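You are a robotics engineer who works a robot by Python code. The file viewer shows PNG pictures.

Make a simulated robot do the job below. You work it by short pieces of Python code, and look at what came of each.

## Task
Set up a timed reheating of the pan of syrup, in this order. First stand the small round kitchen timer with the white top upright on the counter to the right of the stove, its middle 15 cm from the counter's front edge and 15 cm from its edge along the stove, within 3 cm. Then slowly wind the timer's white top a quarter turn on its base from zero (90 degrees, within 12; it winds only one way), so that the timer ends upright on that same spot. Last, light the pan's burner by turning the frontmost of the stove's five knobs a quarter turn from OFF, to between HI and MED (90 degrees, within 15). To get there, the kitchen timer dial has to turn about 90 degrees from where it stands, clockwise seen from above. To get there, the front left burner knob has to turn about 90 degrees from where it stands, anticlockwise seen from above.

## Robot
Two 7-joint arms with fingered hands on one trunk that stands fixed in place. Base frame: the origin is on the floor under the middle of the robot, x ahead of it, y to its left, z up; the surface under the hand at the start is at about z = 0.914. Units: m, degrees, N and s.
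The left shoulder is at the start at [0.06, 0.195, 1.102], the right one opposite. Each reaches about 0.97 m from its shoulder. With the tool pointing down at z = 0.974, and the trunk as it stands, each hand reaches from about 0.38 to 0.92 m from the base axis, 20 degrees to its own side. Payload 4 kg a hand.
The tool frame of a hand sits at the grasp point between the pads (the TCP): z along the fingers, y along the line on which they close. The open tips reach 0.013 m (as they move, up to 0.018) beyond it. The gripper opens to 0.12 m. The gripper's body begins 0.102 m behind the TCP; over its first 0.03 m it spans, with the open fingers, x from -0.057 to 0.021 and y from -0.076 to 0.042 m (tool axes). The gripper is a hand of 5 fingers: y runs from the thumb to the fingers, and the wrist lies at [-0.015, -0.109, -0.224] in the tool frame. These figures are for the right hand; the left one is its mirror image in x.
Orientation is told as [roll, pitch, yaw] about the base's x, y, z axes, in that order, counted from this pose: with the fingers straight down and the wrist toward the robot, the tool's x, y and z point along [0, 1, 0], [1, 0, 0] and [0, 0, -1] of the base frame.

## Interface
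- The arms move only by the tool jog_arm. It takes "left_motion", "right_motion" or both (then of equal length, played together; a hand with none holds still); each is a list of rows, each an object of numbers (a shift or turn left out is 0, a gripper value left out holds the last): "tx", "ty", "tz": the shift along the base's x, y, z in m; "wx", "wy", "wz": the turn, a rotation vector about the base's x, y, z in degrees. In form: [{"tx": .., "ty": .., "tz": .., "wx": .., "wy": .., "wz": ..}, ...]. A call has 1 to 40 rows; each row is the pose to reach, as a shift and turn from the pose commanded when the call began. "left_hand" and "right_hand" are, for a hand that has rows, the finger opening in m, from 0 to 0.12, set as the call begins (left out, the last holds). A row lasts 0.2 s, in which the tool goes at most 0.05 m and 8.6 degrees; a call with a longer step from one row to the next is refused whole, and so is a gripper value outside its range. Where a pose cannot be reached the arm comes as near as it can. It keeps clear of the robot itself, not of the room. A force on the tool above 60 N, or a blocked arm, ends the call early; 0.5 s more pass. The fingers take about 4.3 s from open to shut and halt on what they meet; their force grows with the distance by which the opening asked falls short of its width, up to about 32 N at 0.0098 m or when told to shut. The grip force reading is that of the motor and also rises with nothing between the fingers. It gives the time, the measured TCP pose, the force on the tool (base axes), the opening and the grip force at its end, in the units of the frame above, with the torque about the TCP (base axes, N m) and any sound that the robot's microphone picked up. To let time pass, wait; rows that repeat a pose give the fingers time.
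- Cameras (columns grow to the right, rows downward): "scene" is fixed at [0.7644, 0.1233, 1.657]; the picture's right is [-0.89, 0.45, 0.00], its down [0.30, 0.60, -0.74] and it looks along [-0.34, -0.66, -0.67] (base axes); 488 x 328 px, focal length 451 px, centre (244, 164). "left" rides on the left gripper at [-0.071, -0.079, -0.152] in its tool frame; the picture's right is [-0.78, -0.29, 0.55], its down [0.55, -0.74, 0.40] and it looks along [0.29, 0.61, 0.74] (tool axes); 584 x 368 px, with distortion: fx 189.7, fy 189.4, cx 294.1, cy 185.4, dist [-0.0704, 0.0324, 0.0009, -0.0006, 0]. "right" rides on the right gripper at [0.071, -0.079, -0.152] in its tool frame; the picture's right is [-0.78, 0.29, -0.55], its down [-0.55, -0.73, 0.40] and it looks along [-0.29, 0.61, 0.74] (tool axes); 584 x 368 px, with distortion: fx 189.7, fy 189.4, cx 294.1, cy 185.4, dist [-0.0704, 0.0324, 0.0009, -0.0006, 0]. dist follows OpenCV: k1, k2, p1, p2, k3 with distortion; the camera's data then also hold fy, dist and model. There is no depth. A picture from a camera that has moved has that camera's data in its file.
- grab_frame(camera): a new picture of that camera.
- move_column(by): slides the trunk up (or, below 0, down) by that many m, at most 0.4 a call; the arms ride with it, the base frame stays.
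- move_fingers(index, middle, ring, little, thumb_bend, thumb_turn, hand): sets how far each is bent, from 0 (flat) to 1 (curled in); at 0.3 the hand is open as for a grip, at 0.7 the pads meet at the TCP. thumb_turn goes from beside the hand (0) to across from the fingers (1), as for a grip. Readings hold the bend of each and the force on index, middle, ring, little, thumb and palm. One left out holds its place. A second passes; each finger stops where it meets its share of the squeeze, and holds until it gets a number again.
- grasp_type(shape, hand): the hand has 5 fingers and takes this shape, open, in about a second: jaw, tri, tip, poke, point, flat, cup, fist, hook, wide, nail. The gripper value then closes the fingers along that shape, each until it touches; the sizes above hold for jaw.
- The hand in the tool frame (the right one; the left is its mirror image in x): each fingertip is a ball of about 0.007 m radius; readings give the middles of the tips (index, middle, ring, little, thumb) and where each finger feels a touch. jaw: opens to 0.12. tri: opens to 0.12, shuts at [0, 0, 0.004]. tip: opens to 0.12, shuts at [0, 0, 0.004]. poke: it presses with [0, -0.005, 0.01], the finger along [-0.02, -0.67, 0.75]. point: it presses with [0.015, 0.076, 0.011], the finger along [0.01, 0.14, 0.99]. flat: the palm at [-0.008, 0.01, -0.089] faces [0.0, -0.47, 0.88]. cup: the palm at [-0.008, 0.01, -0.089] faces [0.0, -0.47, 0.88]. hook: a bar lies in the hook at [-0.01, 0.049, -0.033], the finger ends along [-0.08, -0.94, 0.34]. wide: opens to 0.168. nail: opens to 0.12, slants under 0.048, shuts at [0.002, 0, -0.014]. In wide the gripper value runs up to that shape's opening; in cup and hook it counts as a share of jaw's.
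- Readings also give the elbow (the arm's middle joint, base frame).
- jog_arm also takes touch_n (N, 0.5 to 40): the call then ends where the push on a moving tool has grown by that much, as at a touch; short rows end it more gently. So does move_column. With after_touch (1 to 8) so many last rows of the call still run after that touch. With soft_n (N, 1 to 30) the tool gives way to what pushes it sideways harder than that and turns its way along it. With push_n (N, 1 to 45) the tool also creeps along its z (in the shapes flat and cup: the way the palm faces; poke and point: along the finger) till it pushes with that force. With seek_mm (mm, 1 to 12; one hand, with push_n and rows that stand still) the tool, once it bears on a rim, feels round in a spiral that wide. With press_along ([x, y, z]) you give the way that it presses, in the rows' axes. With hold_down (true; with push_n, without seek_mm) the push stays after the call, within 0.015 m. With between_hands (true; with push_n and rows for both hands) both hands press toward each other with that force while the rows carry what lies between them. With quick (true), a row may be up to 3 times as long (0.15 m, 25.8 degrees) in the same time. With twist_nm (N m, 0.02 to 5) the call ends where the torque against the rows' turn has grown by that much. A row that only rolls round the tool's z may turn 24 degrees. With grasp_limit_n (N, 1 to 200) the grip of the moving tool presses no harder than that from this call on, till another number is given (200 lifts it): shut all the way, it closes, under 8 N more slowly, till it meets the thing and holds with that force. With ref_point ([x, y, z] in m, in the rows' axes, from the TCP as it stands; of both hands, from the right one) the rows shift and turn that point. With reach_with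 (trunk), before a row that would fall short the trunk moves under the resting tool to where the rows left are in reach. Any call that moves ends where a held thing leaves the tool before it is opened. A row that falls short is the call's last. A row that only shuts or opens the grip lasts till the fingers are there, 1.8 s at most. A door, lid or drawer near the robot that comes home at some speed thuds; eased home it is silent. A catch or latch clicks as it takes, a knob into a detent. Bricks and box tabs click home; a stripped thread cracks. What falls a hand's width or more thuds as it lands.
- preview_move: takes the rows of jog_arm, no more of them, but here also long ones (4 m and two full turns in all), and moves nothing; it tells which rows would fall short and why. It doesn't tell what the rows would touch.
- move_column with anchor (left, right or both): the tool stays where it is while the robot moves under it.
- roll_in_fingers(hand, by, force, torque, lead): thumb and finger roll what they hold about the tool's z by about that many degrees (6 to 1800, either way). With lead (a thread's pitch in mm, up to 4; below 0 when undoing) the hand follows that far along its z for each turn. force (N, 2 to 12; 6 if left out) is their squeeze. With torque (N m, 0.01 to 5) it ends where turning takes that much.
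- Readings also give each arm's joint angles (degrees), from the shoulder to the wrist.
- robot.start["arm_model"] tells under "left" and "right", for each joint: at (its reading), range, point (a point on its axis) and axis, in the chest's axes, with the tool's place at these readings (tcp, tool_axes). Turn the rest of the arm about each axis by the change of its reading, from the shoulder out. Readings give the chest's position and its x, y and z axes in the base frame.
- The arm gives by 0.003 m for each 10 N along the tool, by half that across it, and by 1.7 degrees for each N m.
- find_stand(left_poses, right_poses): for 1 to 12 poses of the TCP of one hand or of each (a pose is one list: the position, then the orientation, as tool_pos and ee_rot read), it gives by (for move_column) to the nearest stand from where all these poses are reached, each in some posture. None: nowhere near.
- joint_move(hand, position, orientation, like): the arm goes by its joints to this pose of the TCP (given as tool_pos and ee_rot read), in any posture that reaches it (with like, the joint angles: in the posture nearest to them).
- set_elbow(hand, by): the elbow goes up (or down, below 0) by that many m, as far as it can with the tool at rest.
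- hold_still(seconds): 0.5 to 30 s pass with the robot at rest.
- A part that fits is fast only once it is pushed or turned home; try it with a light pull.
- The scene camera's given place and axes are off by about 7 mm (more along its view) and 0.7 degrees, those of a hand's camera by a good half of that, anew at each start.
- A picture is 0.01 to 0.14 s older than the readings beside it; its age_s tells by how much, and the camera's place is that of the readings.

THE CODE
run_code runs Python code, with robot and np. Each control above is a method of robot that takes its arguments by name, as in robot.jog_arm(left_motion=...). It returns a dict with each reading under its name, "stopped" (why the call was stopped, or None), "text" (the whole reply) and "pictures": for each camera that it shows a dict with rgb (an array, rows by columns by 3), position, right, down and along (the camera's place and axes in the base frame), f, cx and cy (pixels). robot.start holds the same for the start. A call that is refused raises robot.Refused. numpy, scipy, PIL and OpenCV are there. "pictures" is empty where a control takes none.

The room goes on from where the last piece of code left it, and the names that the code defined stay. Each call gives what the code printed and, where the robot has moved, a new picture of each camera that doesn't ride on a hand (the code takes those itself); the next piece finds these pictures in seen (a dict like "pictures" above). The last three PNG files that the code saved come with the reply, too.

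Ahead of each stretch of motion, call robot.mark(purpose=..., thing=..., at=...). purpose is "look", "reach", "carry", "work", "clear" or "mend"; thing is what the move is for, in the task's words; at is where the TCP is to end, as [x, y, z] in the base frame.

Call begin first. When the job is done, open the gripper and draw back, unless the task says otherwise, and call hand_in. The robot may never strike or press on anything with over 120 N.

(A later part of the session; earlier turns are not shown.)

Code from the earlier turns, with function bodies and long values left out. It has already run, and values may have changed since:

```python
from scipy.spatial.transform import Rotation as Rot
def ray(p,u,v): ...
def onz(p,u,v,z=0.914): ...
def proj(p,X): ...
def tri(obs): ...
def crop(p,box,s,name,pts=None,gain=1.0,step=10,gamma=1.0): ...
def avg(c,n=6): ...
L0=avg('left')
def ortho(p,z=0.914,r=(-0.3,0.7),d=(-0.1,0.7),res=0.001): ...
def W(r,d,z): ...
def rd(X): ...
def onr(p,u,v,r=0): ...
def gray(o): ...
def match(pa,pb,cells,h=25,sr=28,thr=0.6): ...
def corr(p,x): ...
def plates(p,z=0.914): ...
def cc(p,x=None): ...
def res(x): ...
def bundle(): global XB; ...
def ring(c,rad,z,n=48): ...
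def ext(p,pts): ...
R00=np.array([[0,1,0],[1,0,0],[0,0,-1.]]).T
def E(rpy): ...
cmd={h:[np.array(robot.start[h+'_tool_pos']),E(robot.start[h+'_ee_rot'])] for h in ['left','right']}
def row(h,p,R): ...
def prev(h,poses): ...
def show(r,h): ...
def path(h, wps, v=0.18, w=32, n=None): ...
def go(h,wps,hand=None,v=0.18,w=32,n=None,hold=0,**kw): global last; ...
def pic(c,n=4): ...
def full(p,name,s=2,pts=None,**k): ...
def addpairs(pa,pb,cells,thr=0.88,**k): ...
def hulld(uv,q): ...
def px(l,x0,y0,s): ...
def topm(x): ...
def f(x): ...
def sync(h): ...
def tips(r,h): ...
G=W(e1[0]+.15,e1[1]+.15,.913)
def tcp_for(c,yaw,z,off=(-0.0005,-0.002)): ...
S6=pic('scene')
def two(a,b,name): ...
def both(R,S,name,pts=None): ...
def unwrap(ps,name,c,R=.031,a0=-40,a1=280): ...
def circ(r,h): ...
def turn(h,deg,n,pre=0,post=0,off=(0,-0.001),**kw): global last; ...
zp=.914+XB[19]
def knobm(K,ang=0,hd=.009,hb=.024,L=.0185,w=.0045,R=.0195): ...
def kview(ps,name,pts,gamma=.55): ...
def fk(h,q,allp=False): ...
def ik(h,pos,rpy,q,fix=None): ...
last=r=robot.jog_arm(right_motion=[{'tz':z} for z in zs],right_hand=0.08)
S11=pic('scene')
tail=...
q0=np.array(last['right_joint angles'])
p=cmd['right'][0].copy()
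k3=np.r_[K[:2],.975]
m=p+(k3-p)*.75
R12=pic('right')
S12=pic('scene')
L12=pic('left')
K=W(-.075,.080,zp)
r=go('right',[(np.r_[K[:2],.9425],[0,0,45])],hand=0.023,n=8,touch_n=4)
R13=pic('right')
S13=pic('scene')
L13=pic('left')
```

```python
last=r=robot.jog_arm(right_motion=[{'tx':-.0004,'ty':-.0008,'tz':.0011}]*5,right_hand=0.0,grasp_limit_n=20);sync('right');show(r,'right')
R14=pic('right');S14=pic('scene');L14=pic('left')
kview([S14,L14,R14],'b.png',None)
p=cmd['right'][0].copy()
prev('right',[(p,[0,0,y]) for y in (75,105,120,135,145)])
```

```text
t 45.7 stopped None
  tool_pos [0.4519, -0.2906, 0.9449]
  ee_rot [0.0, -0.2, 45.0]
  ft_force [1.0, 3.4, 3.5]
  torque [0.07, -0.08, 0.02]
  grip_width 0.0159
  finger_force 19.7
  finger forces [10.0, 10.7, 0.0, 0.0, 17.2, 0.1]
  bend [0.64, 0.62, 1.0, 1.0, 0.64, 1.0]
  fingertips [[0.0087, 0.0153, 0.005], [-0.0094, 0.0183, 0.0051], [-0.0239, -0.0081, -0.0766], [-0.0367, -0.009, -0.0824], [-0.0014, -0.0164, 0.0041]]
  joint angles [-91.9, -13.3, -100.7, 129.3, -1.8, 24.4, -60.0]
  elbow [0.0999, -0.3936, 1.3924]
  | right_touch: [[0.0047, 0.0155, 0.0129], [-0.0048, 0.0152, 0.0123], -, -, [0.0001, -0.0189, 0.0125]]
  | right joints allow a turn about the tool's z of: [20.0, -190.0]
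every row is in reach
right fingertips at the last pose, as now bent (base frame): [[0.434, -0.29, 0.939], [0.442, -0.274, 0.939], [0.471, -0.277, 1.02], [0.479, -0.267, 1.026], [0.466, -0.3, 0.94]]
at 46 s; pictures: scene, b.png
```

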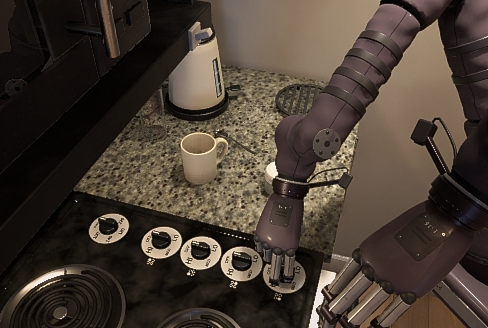

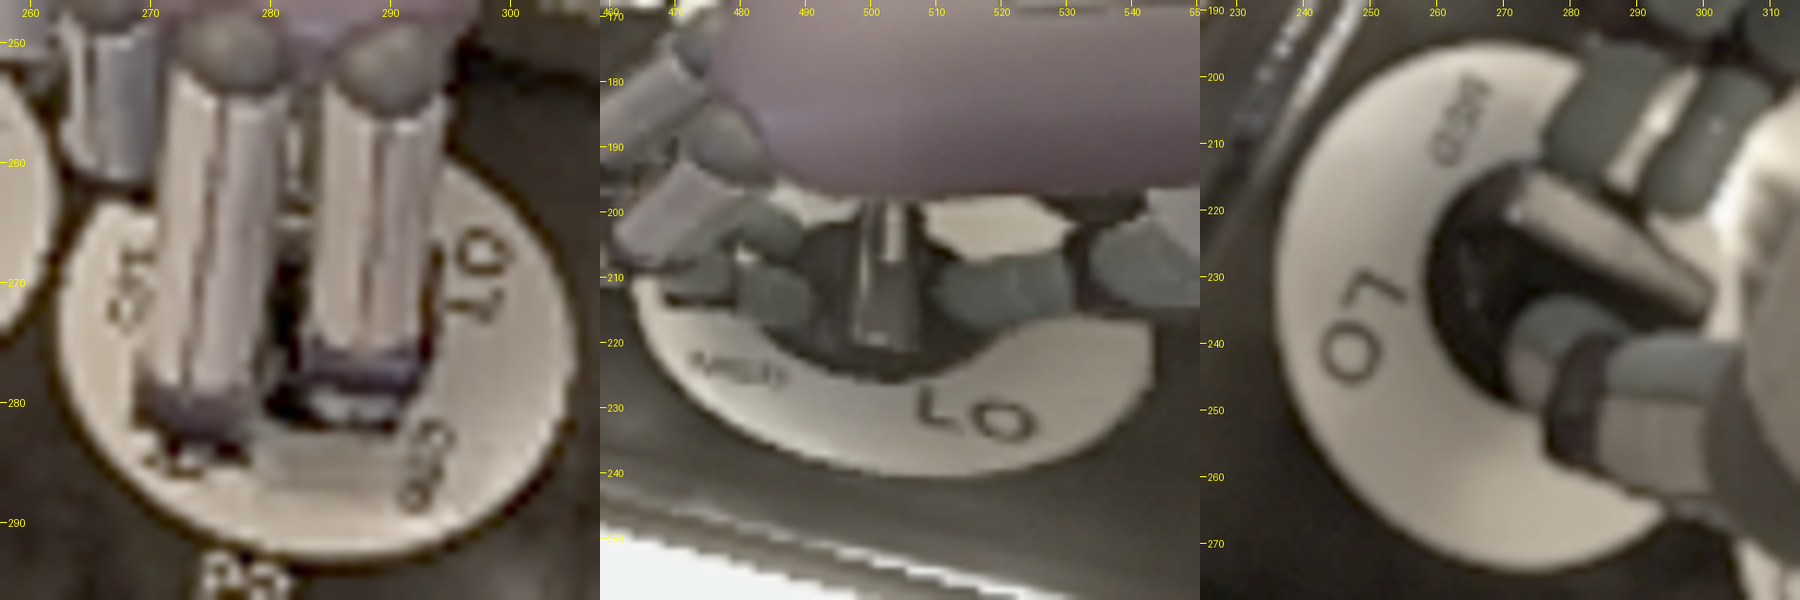

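```python
robot.mark(purpose='work',thing='front left burner knob',at=[float(a) for a in last['right_tool_pos']])
r=turn('right',35,10,off=(0,-0.0005),twist_nm=0.5)
R15=pic('right');S15=pic('scene');L15=pic('left')
a=r['right_ee_rot'][2]-45
kview([S15,L15,R15],'a.png',knobm(K,a,R=.018));kview([S15,L15,R15],'b.png',None)
p=cmd['right'][0].copy()
prev('right',[(p,[0,0,y]) for y in (105,120,135,145)])
```

```text
t 48.1 stopped None
  tool_pos [0.4514, -0.2905, 0.9451]
  ee_rot [-0.1, 0.0, 79.8]
  ft_force [1.0, 3.1, 2.5]
  torque [0.12, -0.05, -0.02]
  grip_width 0.0159
  finger_force 19.7
  finger forces [10.4, 11.1, 0.1, 0.1, 16.7, 0.0]
  bend [0.64, 0.62, 1.0, 1.0, 0.64, 1.0]
  fingertips [[0.0087, 0.0153, 0.005], [-0.0094, 0.0183, 0.0051], [-0.0246, -0.0058, -0.0776], [-0.038, -0.0071, -0.0837], [0.0004, -0.0168, 0.0042]]
  joint angles [-98.7, -29.5, -100.6, 119.3, -15.6, 50.5, -76.4]
  elbow [0.1243, -0.4605, 1.3242]
  | right_touch: [[0.0043, 0.0162, 0.0133], [-0.0052, 0.0159, 0.0114], -, -, [-0.003, -0.0191, 0.0118]]
  | right joints allow a turn about the tool's z of: [60.0, -150.0]
every row is in reach
right fingertips at the last pose, as now bent (base frame): [[0.433, -0.29, 0.939], [0.441, -0.274, 0.939], [0.47, -0.274, 1.022], [0.478, -0.264, 1.028], [0.465, -0.301, 0.94]]
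at 48 s; pictures: scene, a.png, b.png
```

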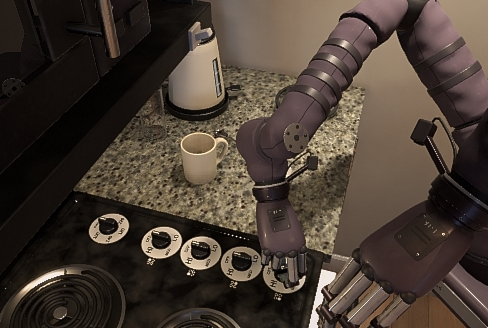

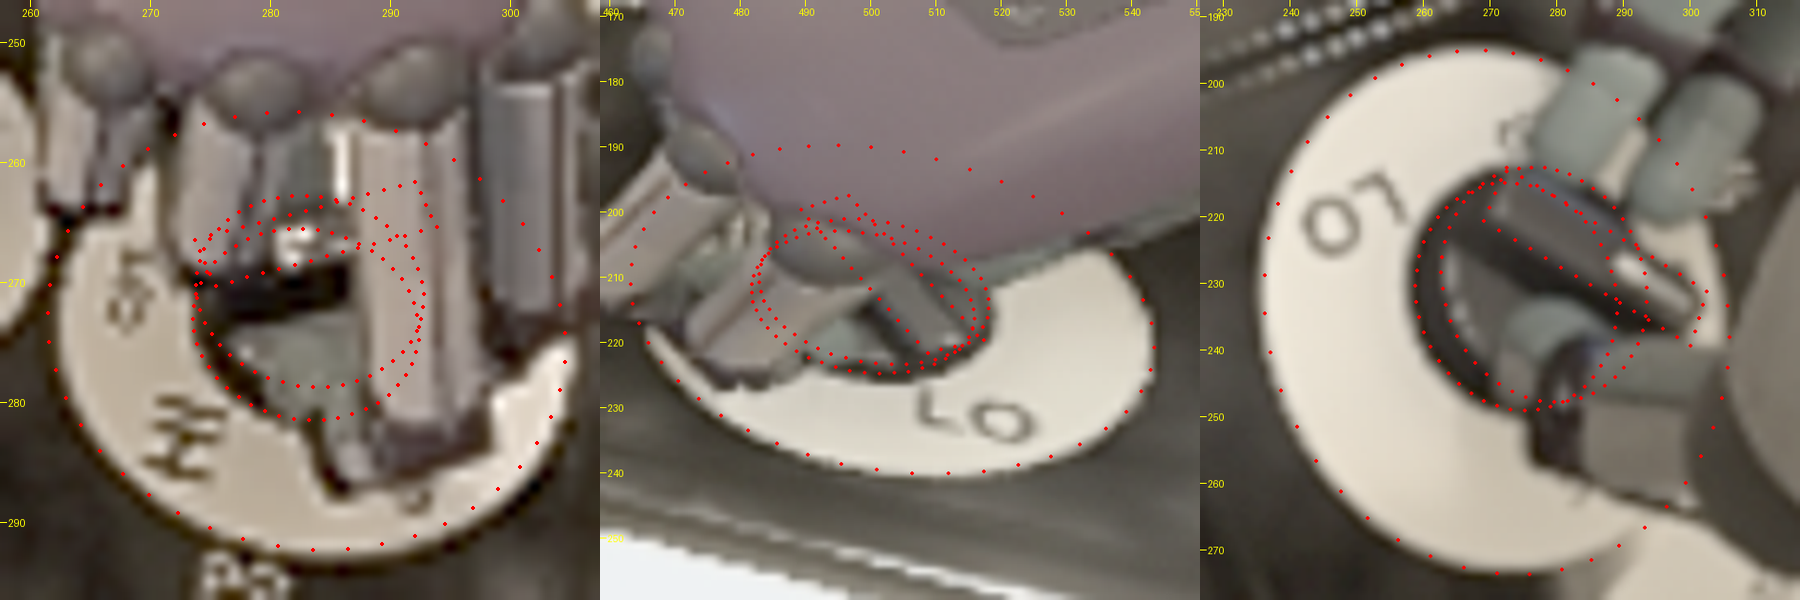

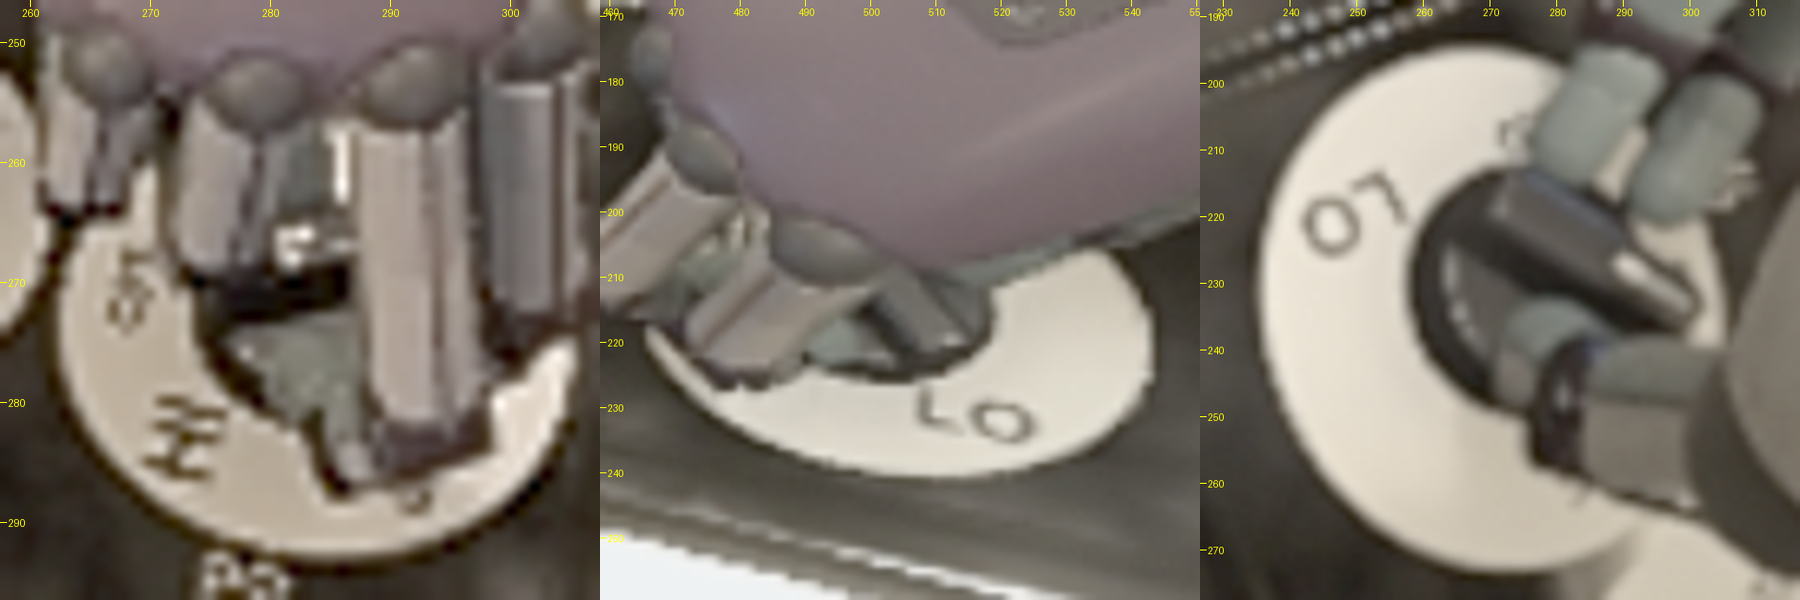

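```python
r=turn('right',55.5,15,off=(0,-0.0005),twist_nm=0.5)
R16=pic('right');S16=pic('scene');L16=pic('left')
kview([S16,L16,R16],'a.png',knobm(K,90,R=.018));kview([S16,L16,R16],'b.png',None)
p=cmd['right'][0].copy()
prev('right',[(p+[0,0,.04],[0,0,135]),(p+[-.03,-.05,.17],[0,0,110])])
```

```text
t 51.4 stopped None
  tool_pos [0.4507, -0.2914, 0.9449]
  ee_rot [-0.6, -0.2, 135.3]
  ft_force [-2.7, 3.7, 2.8]
  torque [0.11, 0.07, -0.05]
  grip_width 0.0159
  finger_force 19.8
  finger forces [10.7, 11.5, 0.0, 0.0, 16.3, 0.1]
  bend [0.64, 0.62, 1.0, 1.0, 0.64, 1.0]
  fingertips [[0.0082, 0.016, 0.0057], [-0.0094, 0.0183, 0.0051], [-0.0246, -0.0058, -0.0776], [-0.038, -0.0071, -0.0837], [0.0004, -0.0168, 0.0042]]
  joint angles [-115.4, -45.0, -102.6, 107.5, -29.0, 87.8, -105.3]
  elbow [0.2032, -0.4793, 1.2543]
  | right_touch: [[0.0043, 0.0154, 0.0135], [-0.0057, 0.0157, 0.0127], -, -, [-0.0009, -0.0197, 0.0114]]
  | right joints allow a turn about the tool's z of: [110.0, -100.0]
every row is in reach
right fingertips at the last pose, as now bent (base frame): [[0.407, -0.329, 1.109], [0.423, -0.322, 1.109], [0.446, -0.338, 1.192], [0.459, -0.334, 1.198], [0.426, -0.358, 1.11]]
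at 51 s; pictures: scene, a.png, b.png
```

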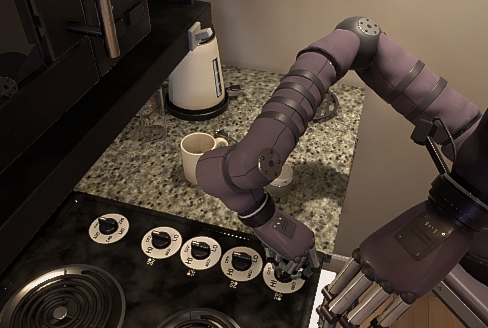

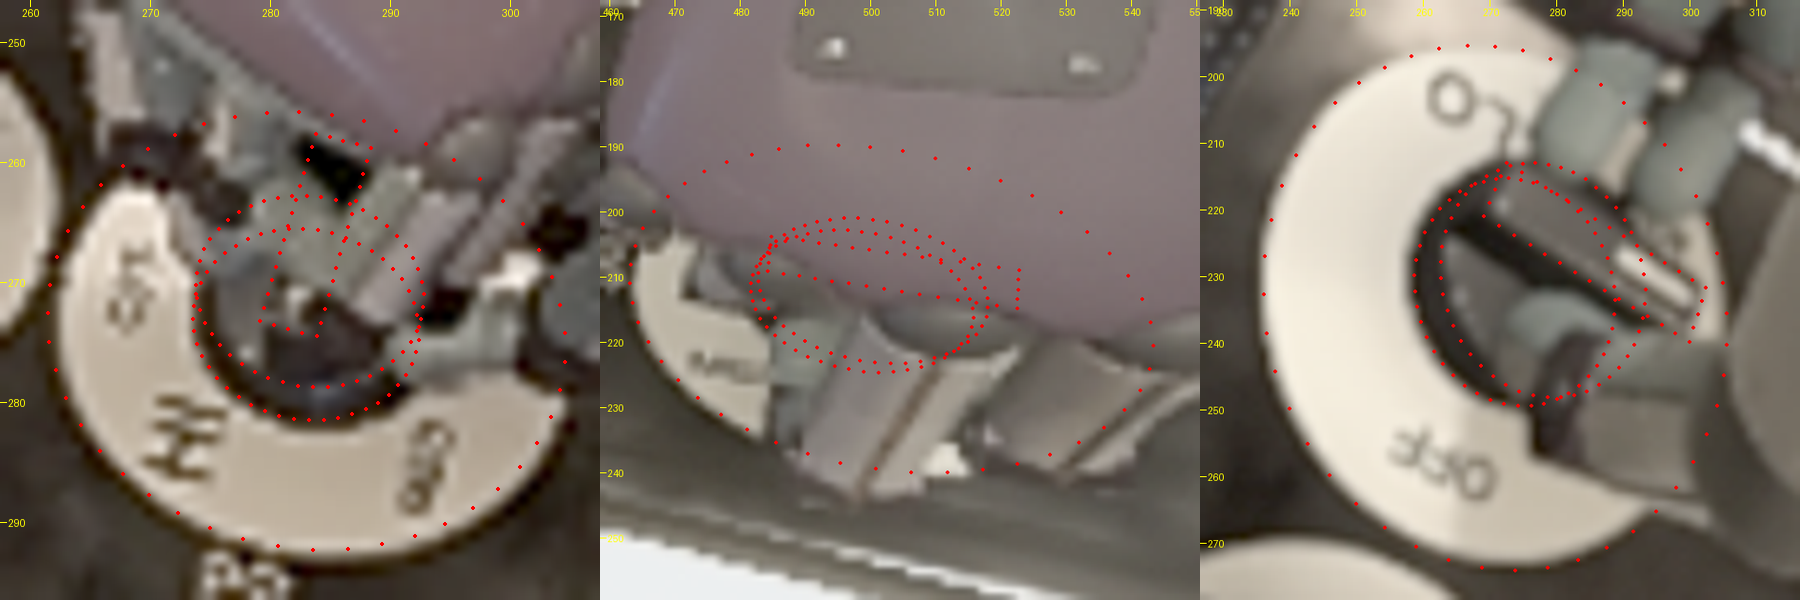

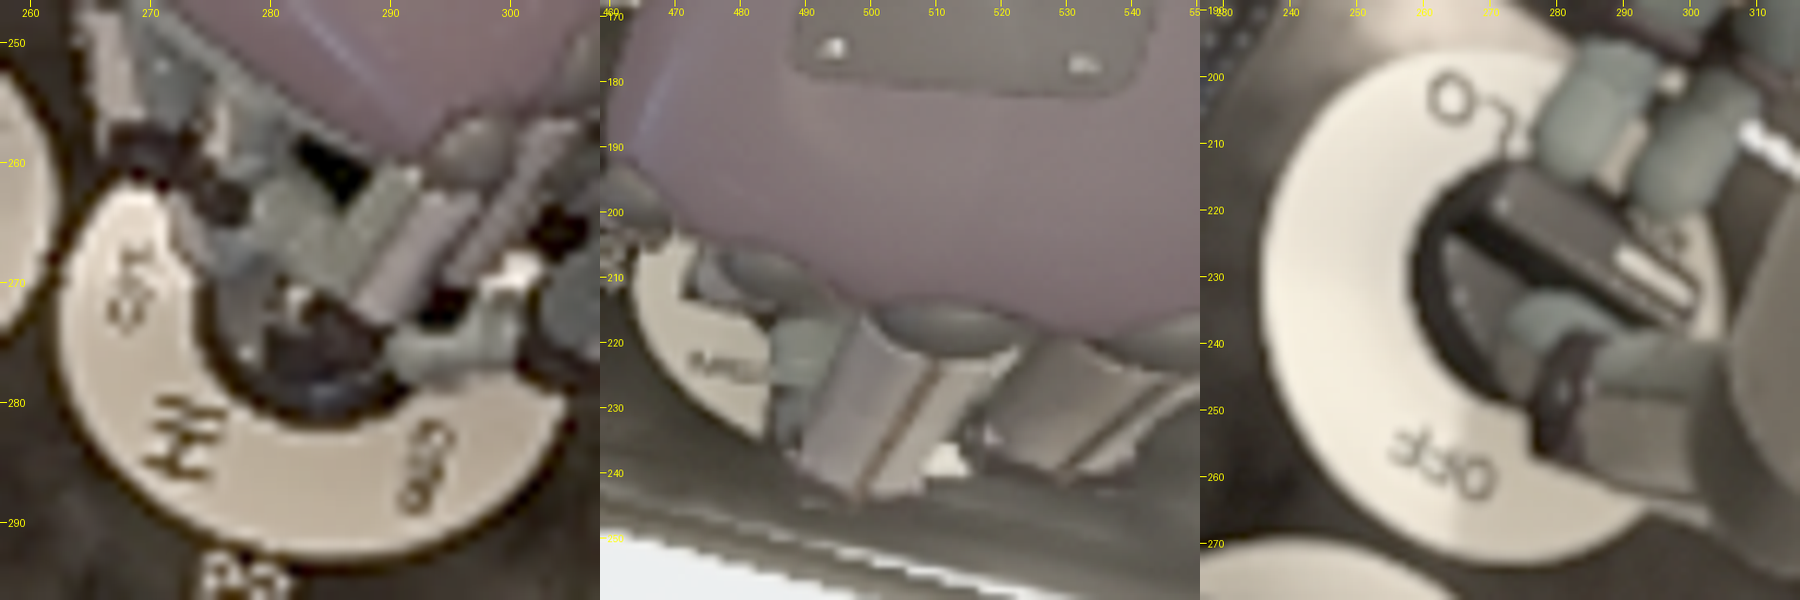

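```python
sync('right');p=cmd['right'][0].copy();e=p+[-.075,-.025,.13]
rows=[{}]*3+path('right',[(p+[0,0,.045],[0,0,135]),(e,[0,0,100])],v=.11,w=32)
pr=robot.preview_move(right_motion=rows);print(pr['text']);assert 'every row is in reach' in pr['text']
robot.mark(purpose='clear',thing='front left burner knob',at=[float(a) for a in e])
last=r=robot.jog_arm(right_motion=rows,right_hand=0.09);sync('right');show(r,'right')
R17=pic('right');S17=pic('scene');L17=pic('left')
kview([S17,L17,R17],'a.png',knobm(K,90,R=.018));full(cc(S17),'b.png',3,pts=ring(G,.031,.913));full(cc(L17),'c.png')
```

```text
every row is in reach
right fingertips at the last pose, as now bent (base frame): [[0.365, -0.302, 1.069], [0.381, -0.297, 1.069], [0.401, -0.318, 1.152], [0.414, -0.316, 1.158], [0.378, -0.333, 1.07]]
t 56.0 stopped None
  tool_pos [0.3764, -0.3169, 1.074]
  ee_rot [0.4, -0.1, 100.5]
  ft_force [0.3, 0.0, 0.5]
  torque [0.01, -0.02, 0.01]
  grip_width 0.0906
  finger_force 0.1
  finger forces [0.1, 0.0, 0.1, 0.0, 0.0, 0.0]
  bend [0.4, 0.4, 0.95, 0.96, 0.4, 0.99]
  fingertips [[0.0096, 0.0517, 0.0053], [-0.0086, 0.0519, 0.0054], [-0.024, -0.0105, -0.0662], [-0.0382, -0.0109, -0.073], [0.0, -0.053, 0.0037]]
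  joint angles [-70.4, -19.9, -69.5, 112.6, -1.9, 80.5, -95.7]
  elbow [0.057, -0.4154, 1.3784]
  | right joints allow a turn about the tool's z of: [140.0, -120.0]
at 56 s; pictures: scene, a.png, b.png, c.png
```

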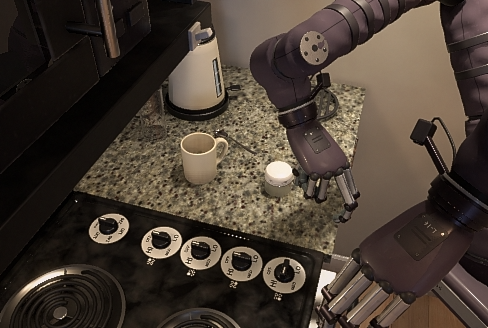

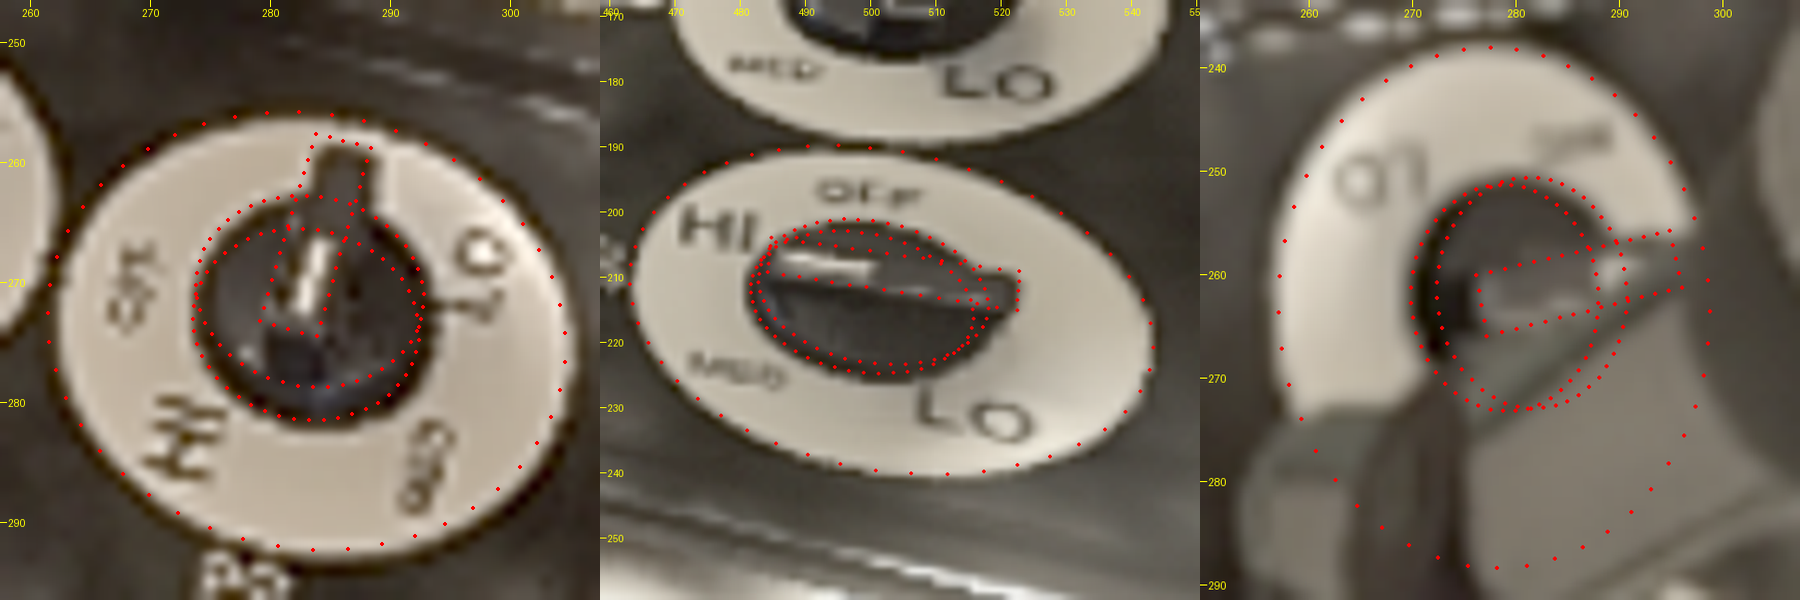

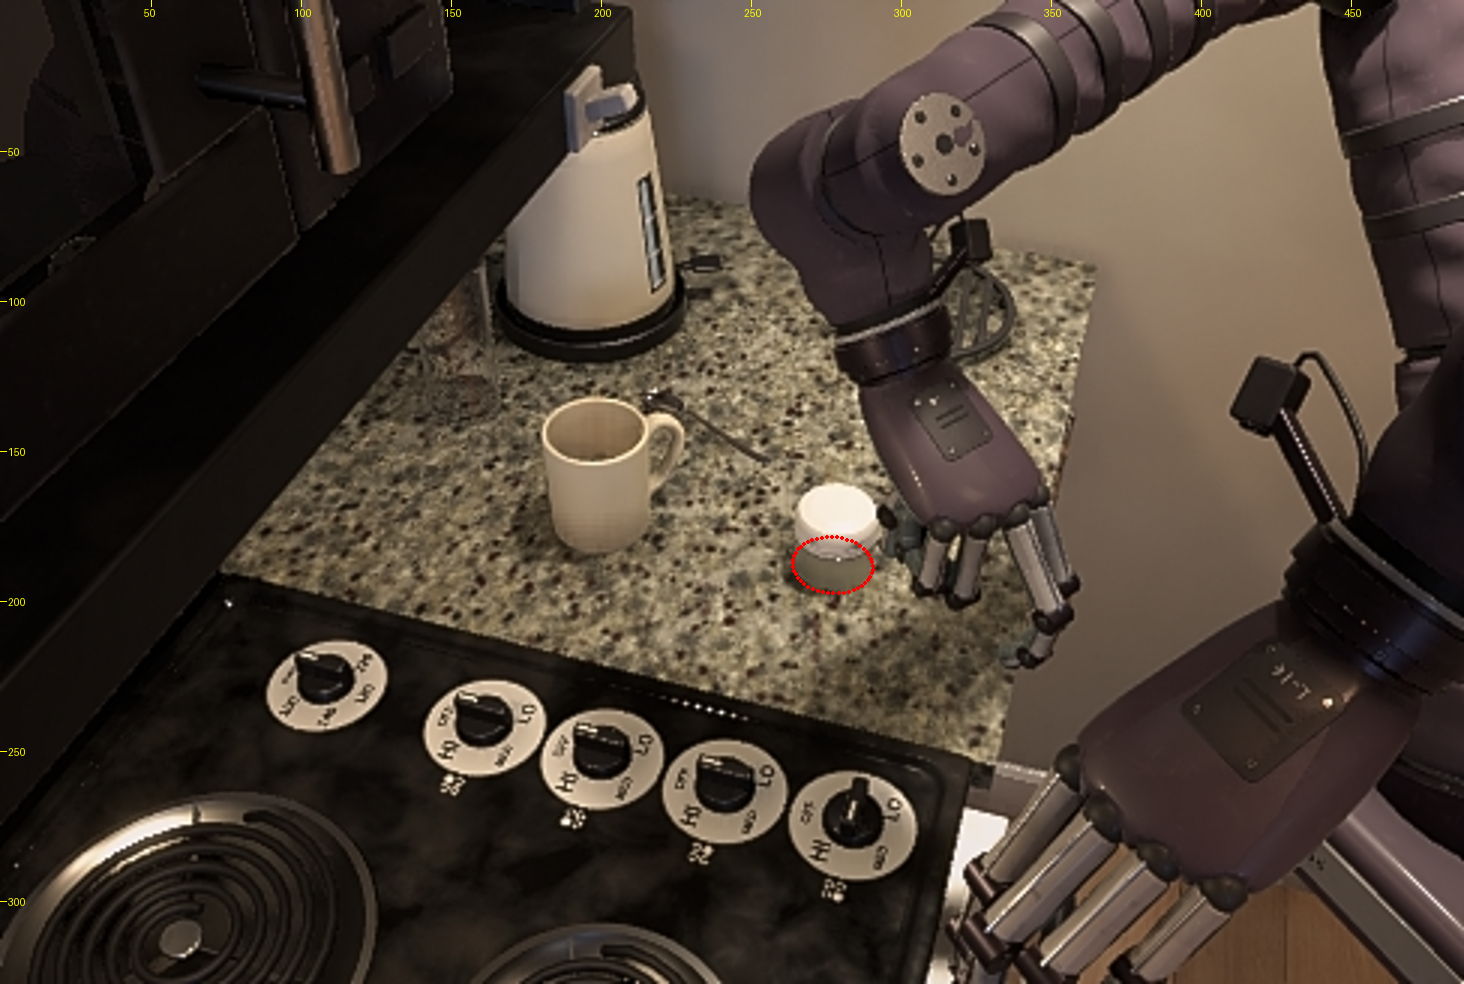

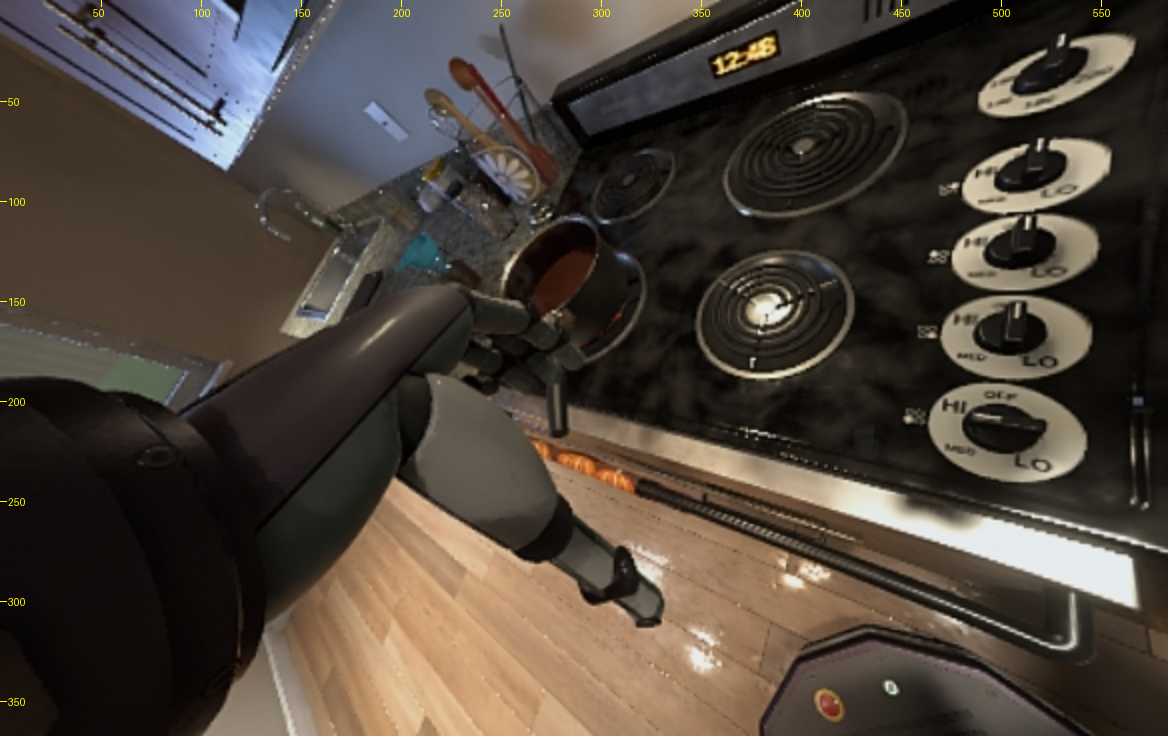

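```python
unwrap([S6,S11,S17],'a.png',G,a1=150)
crop(cc(L0),(240,95,340,195),6,'/tmp/1.bmp',gamma=.7);crop(cc(L17),(240,95,340,195),6,'/tmp/2.bmp',gamma=.7);two('/tmp/1.bmp','/tmp/2.bmp','b.png')
crop(cc(S17),(250,145,310,210),12,'c.png',ring(G,.031,.913))
```

```text
reddest az 99.9 z 0.9431 0.094 41.7
reddest az 114.5 z 0.9418 0.146 4.6
reddest az 110.2 z 0.9435 0.083 19.6
at 56 s; pictures: a.png, b.png, c.png
```

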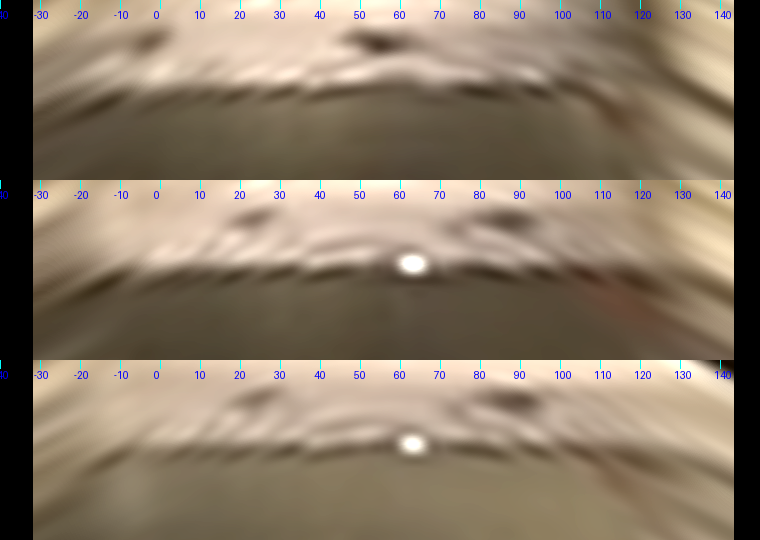

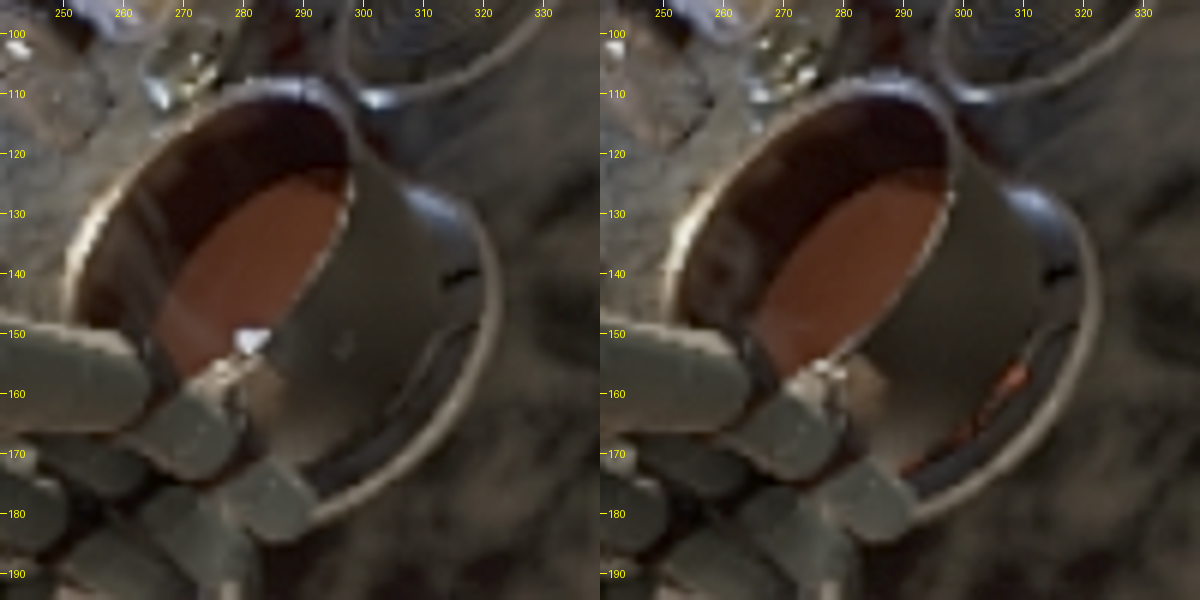

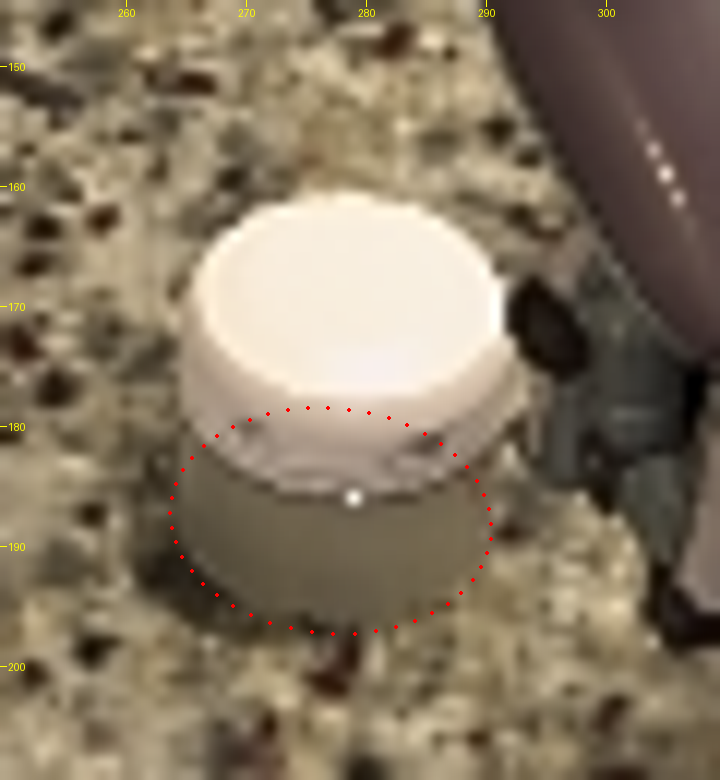

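Request:
hand_in()

```text
Handed in.
```

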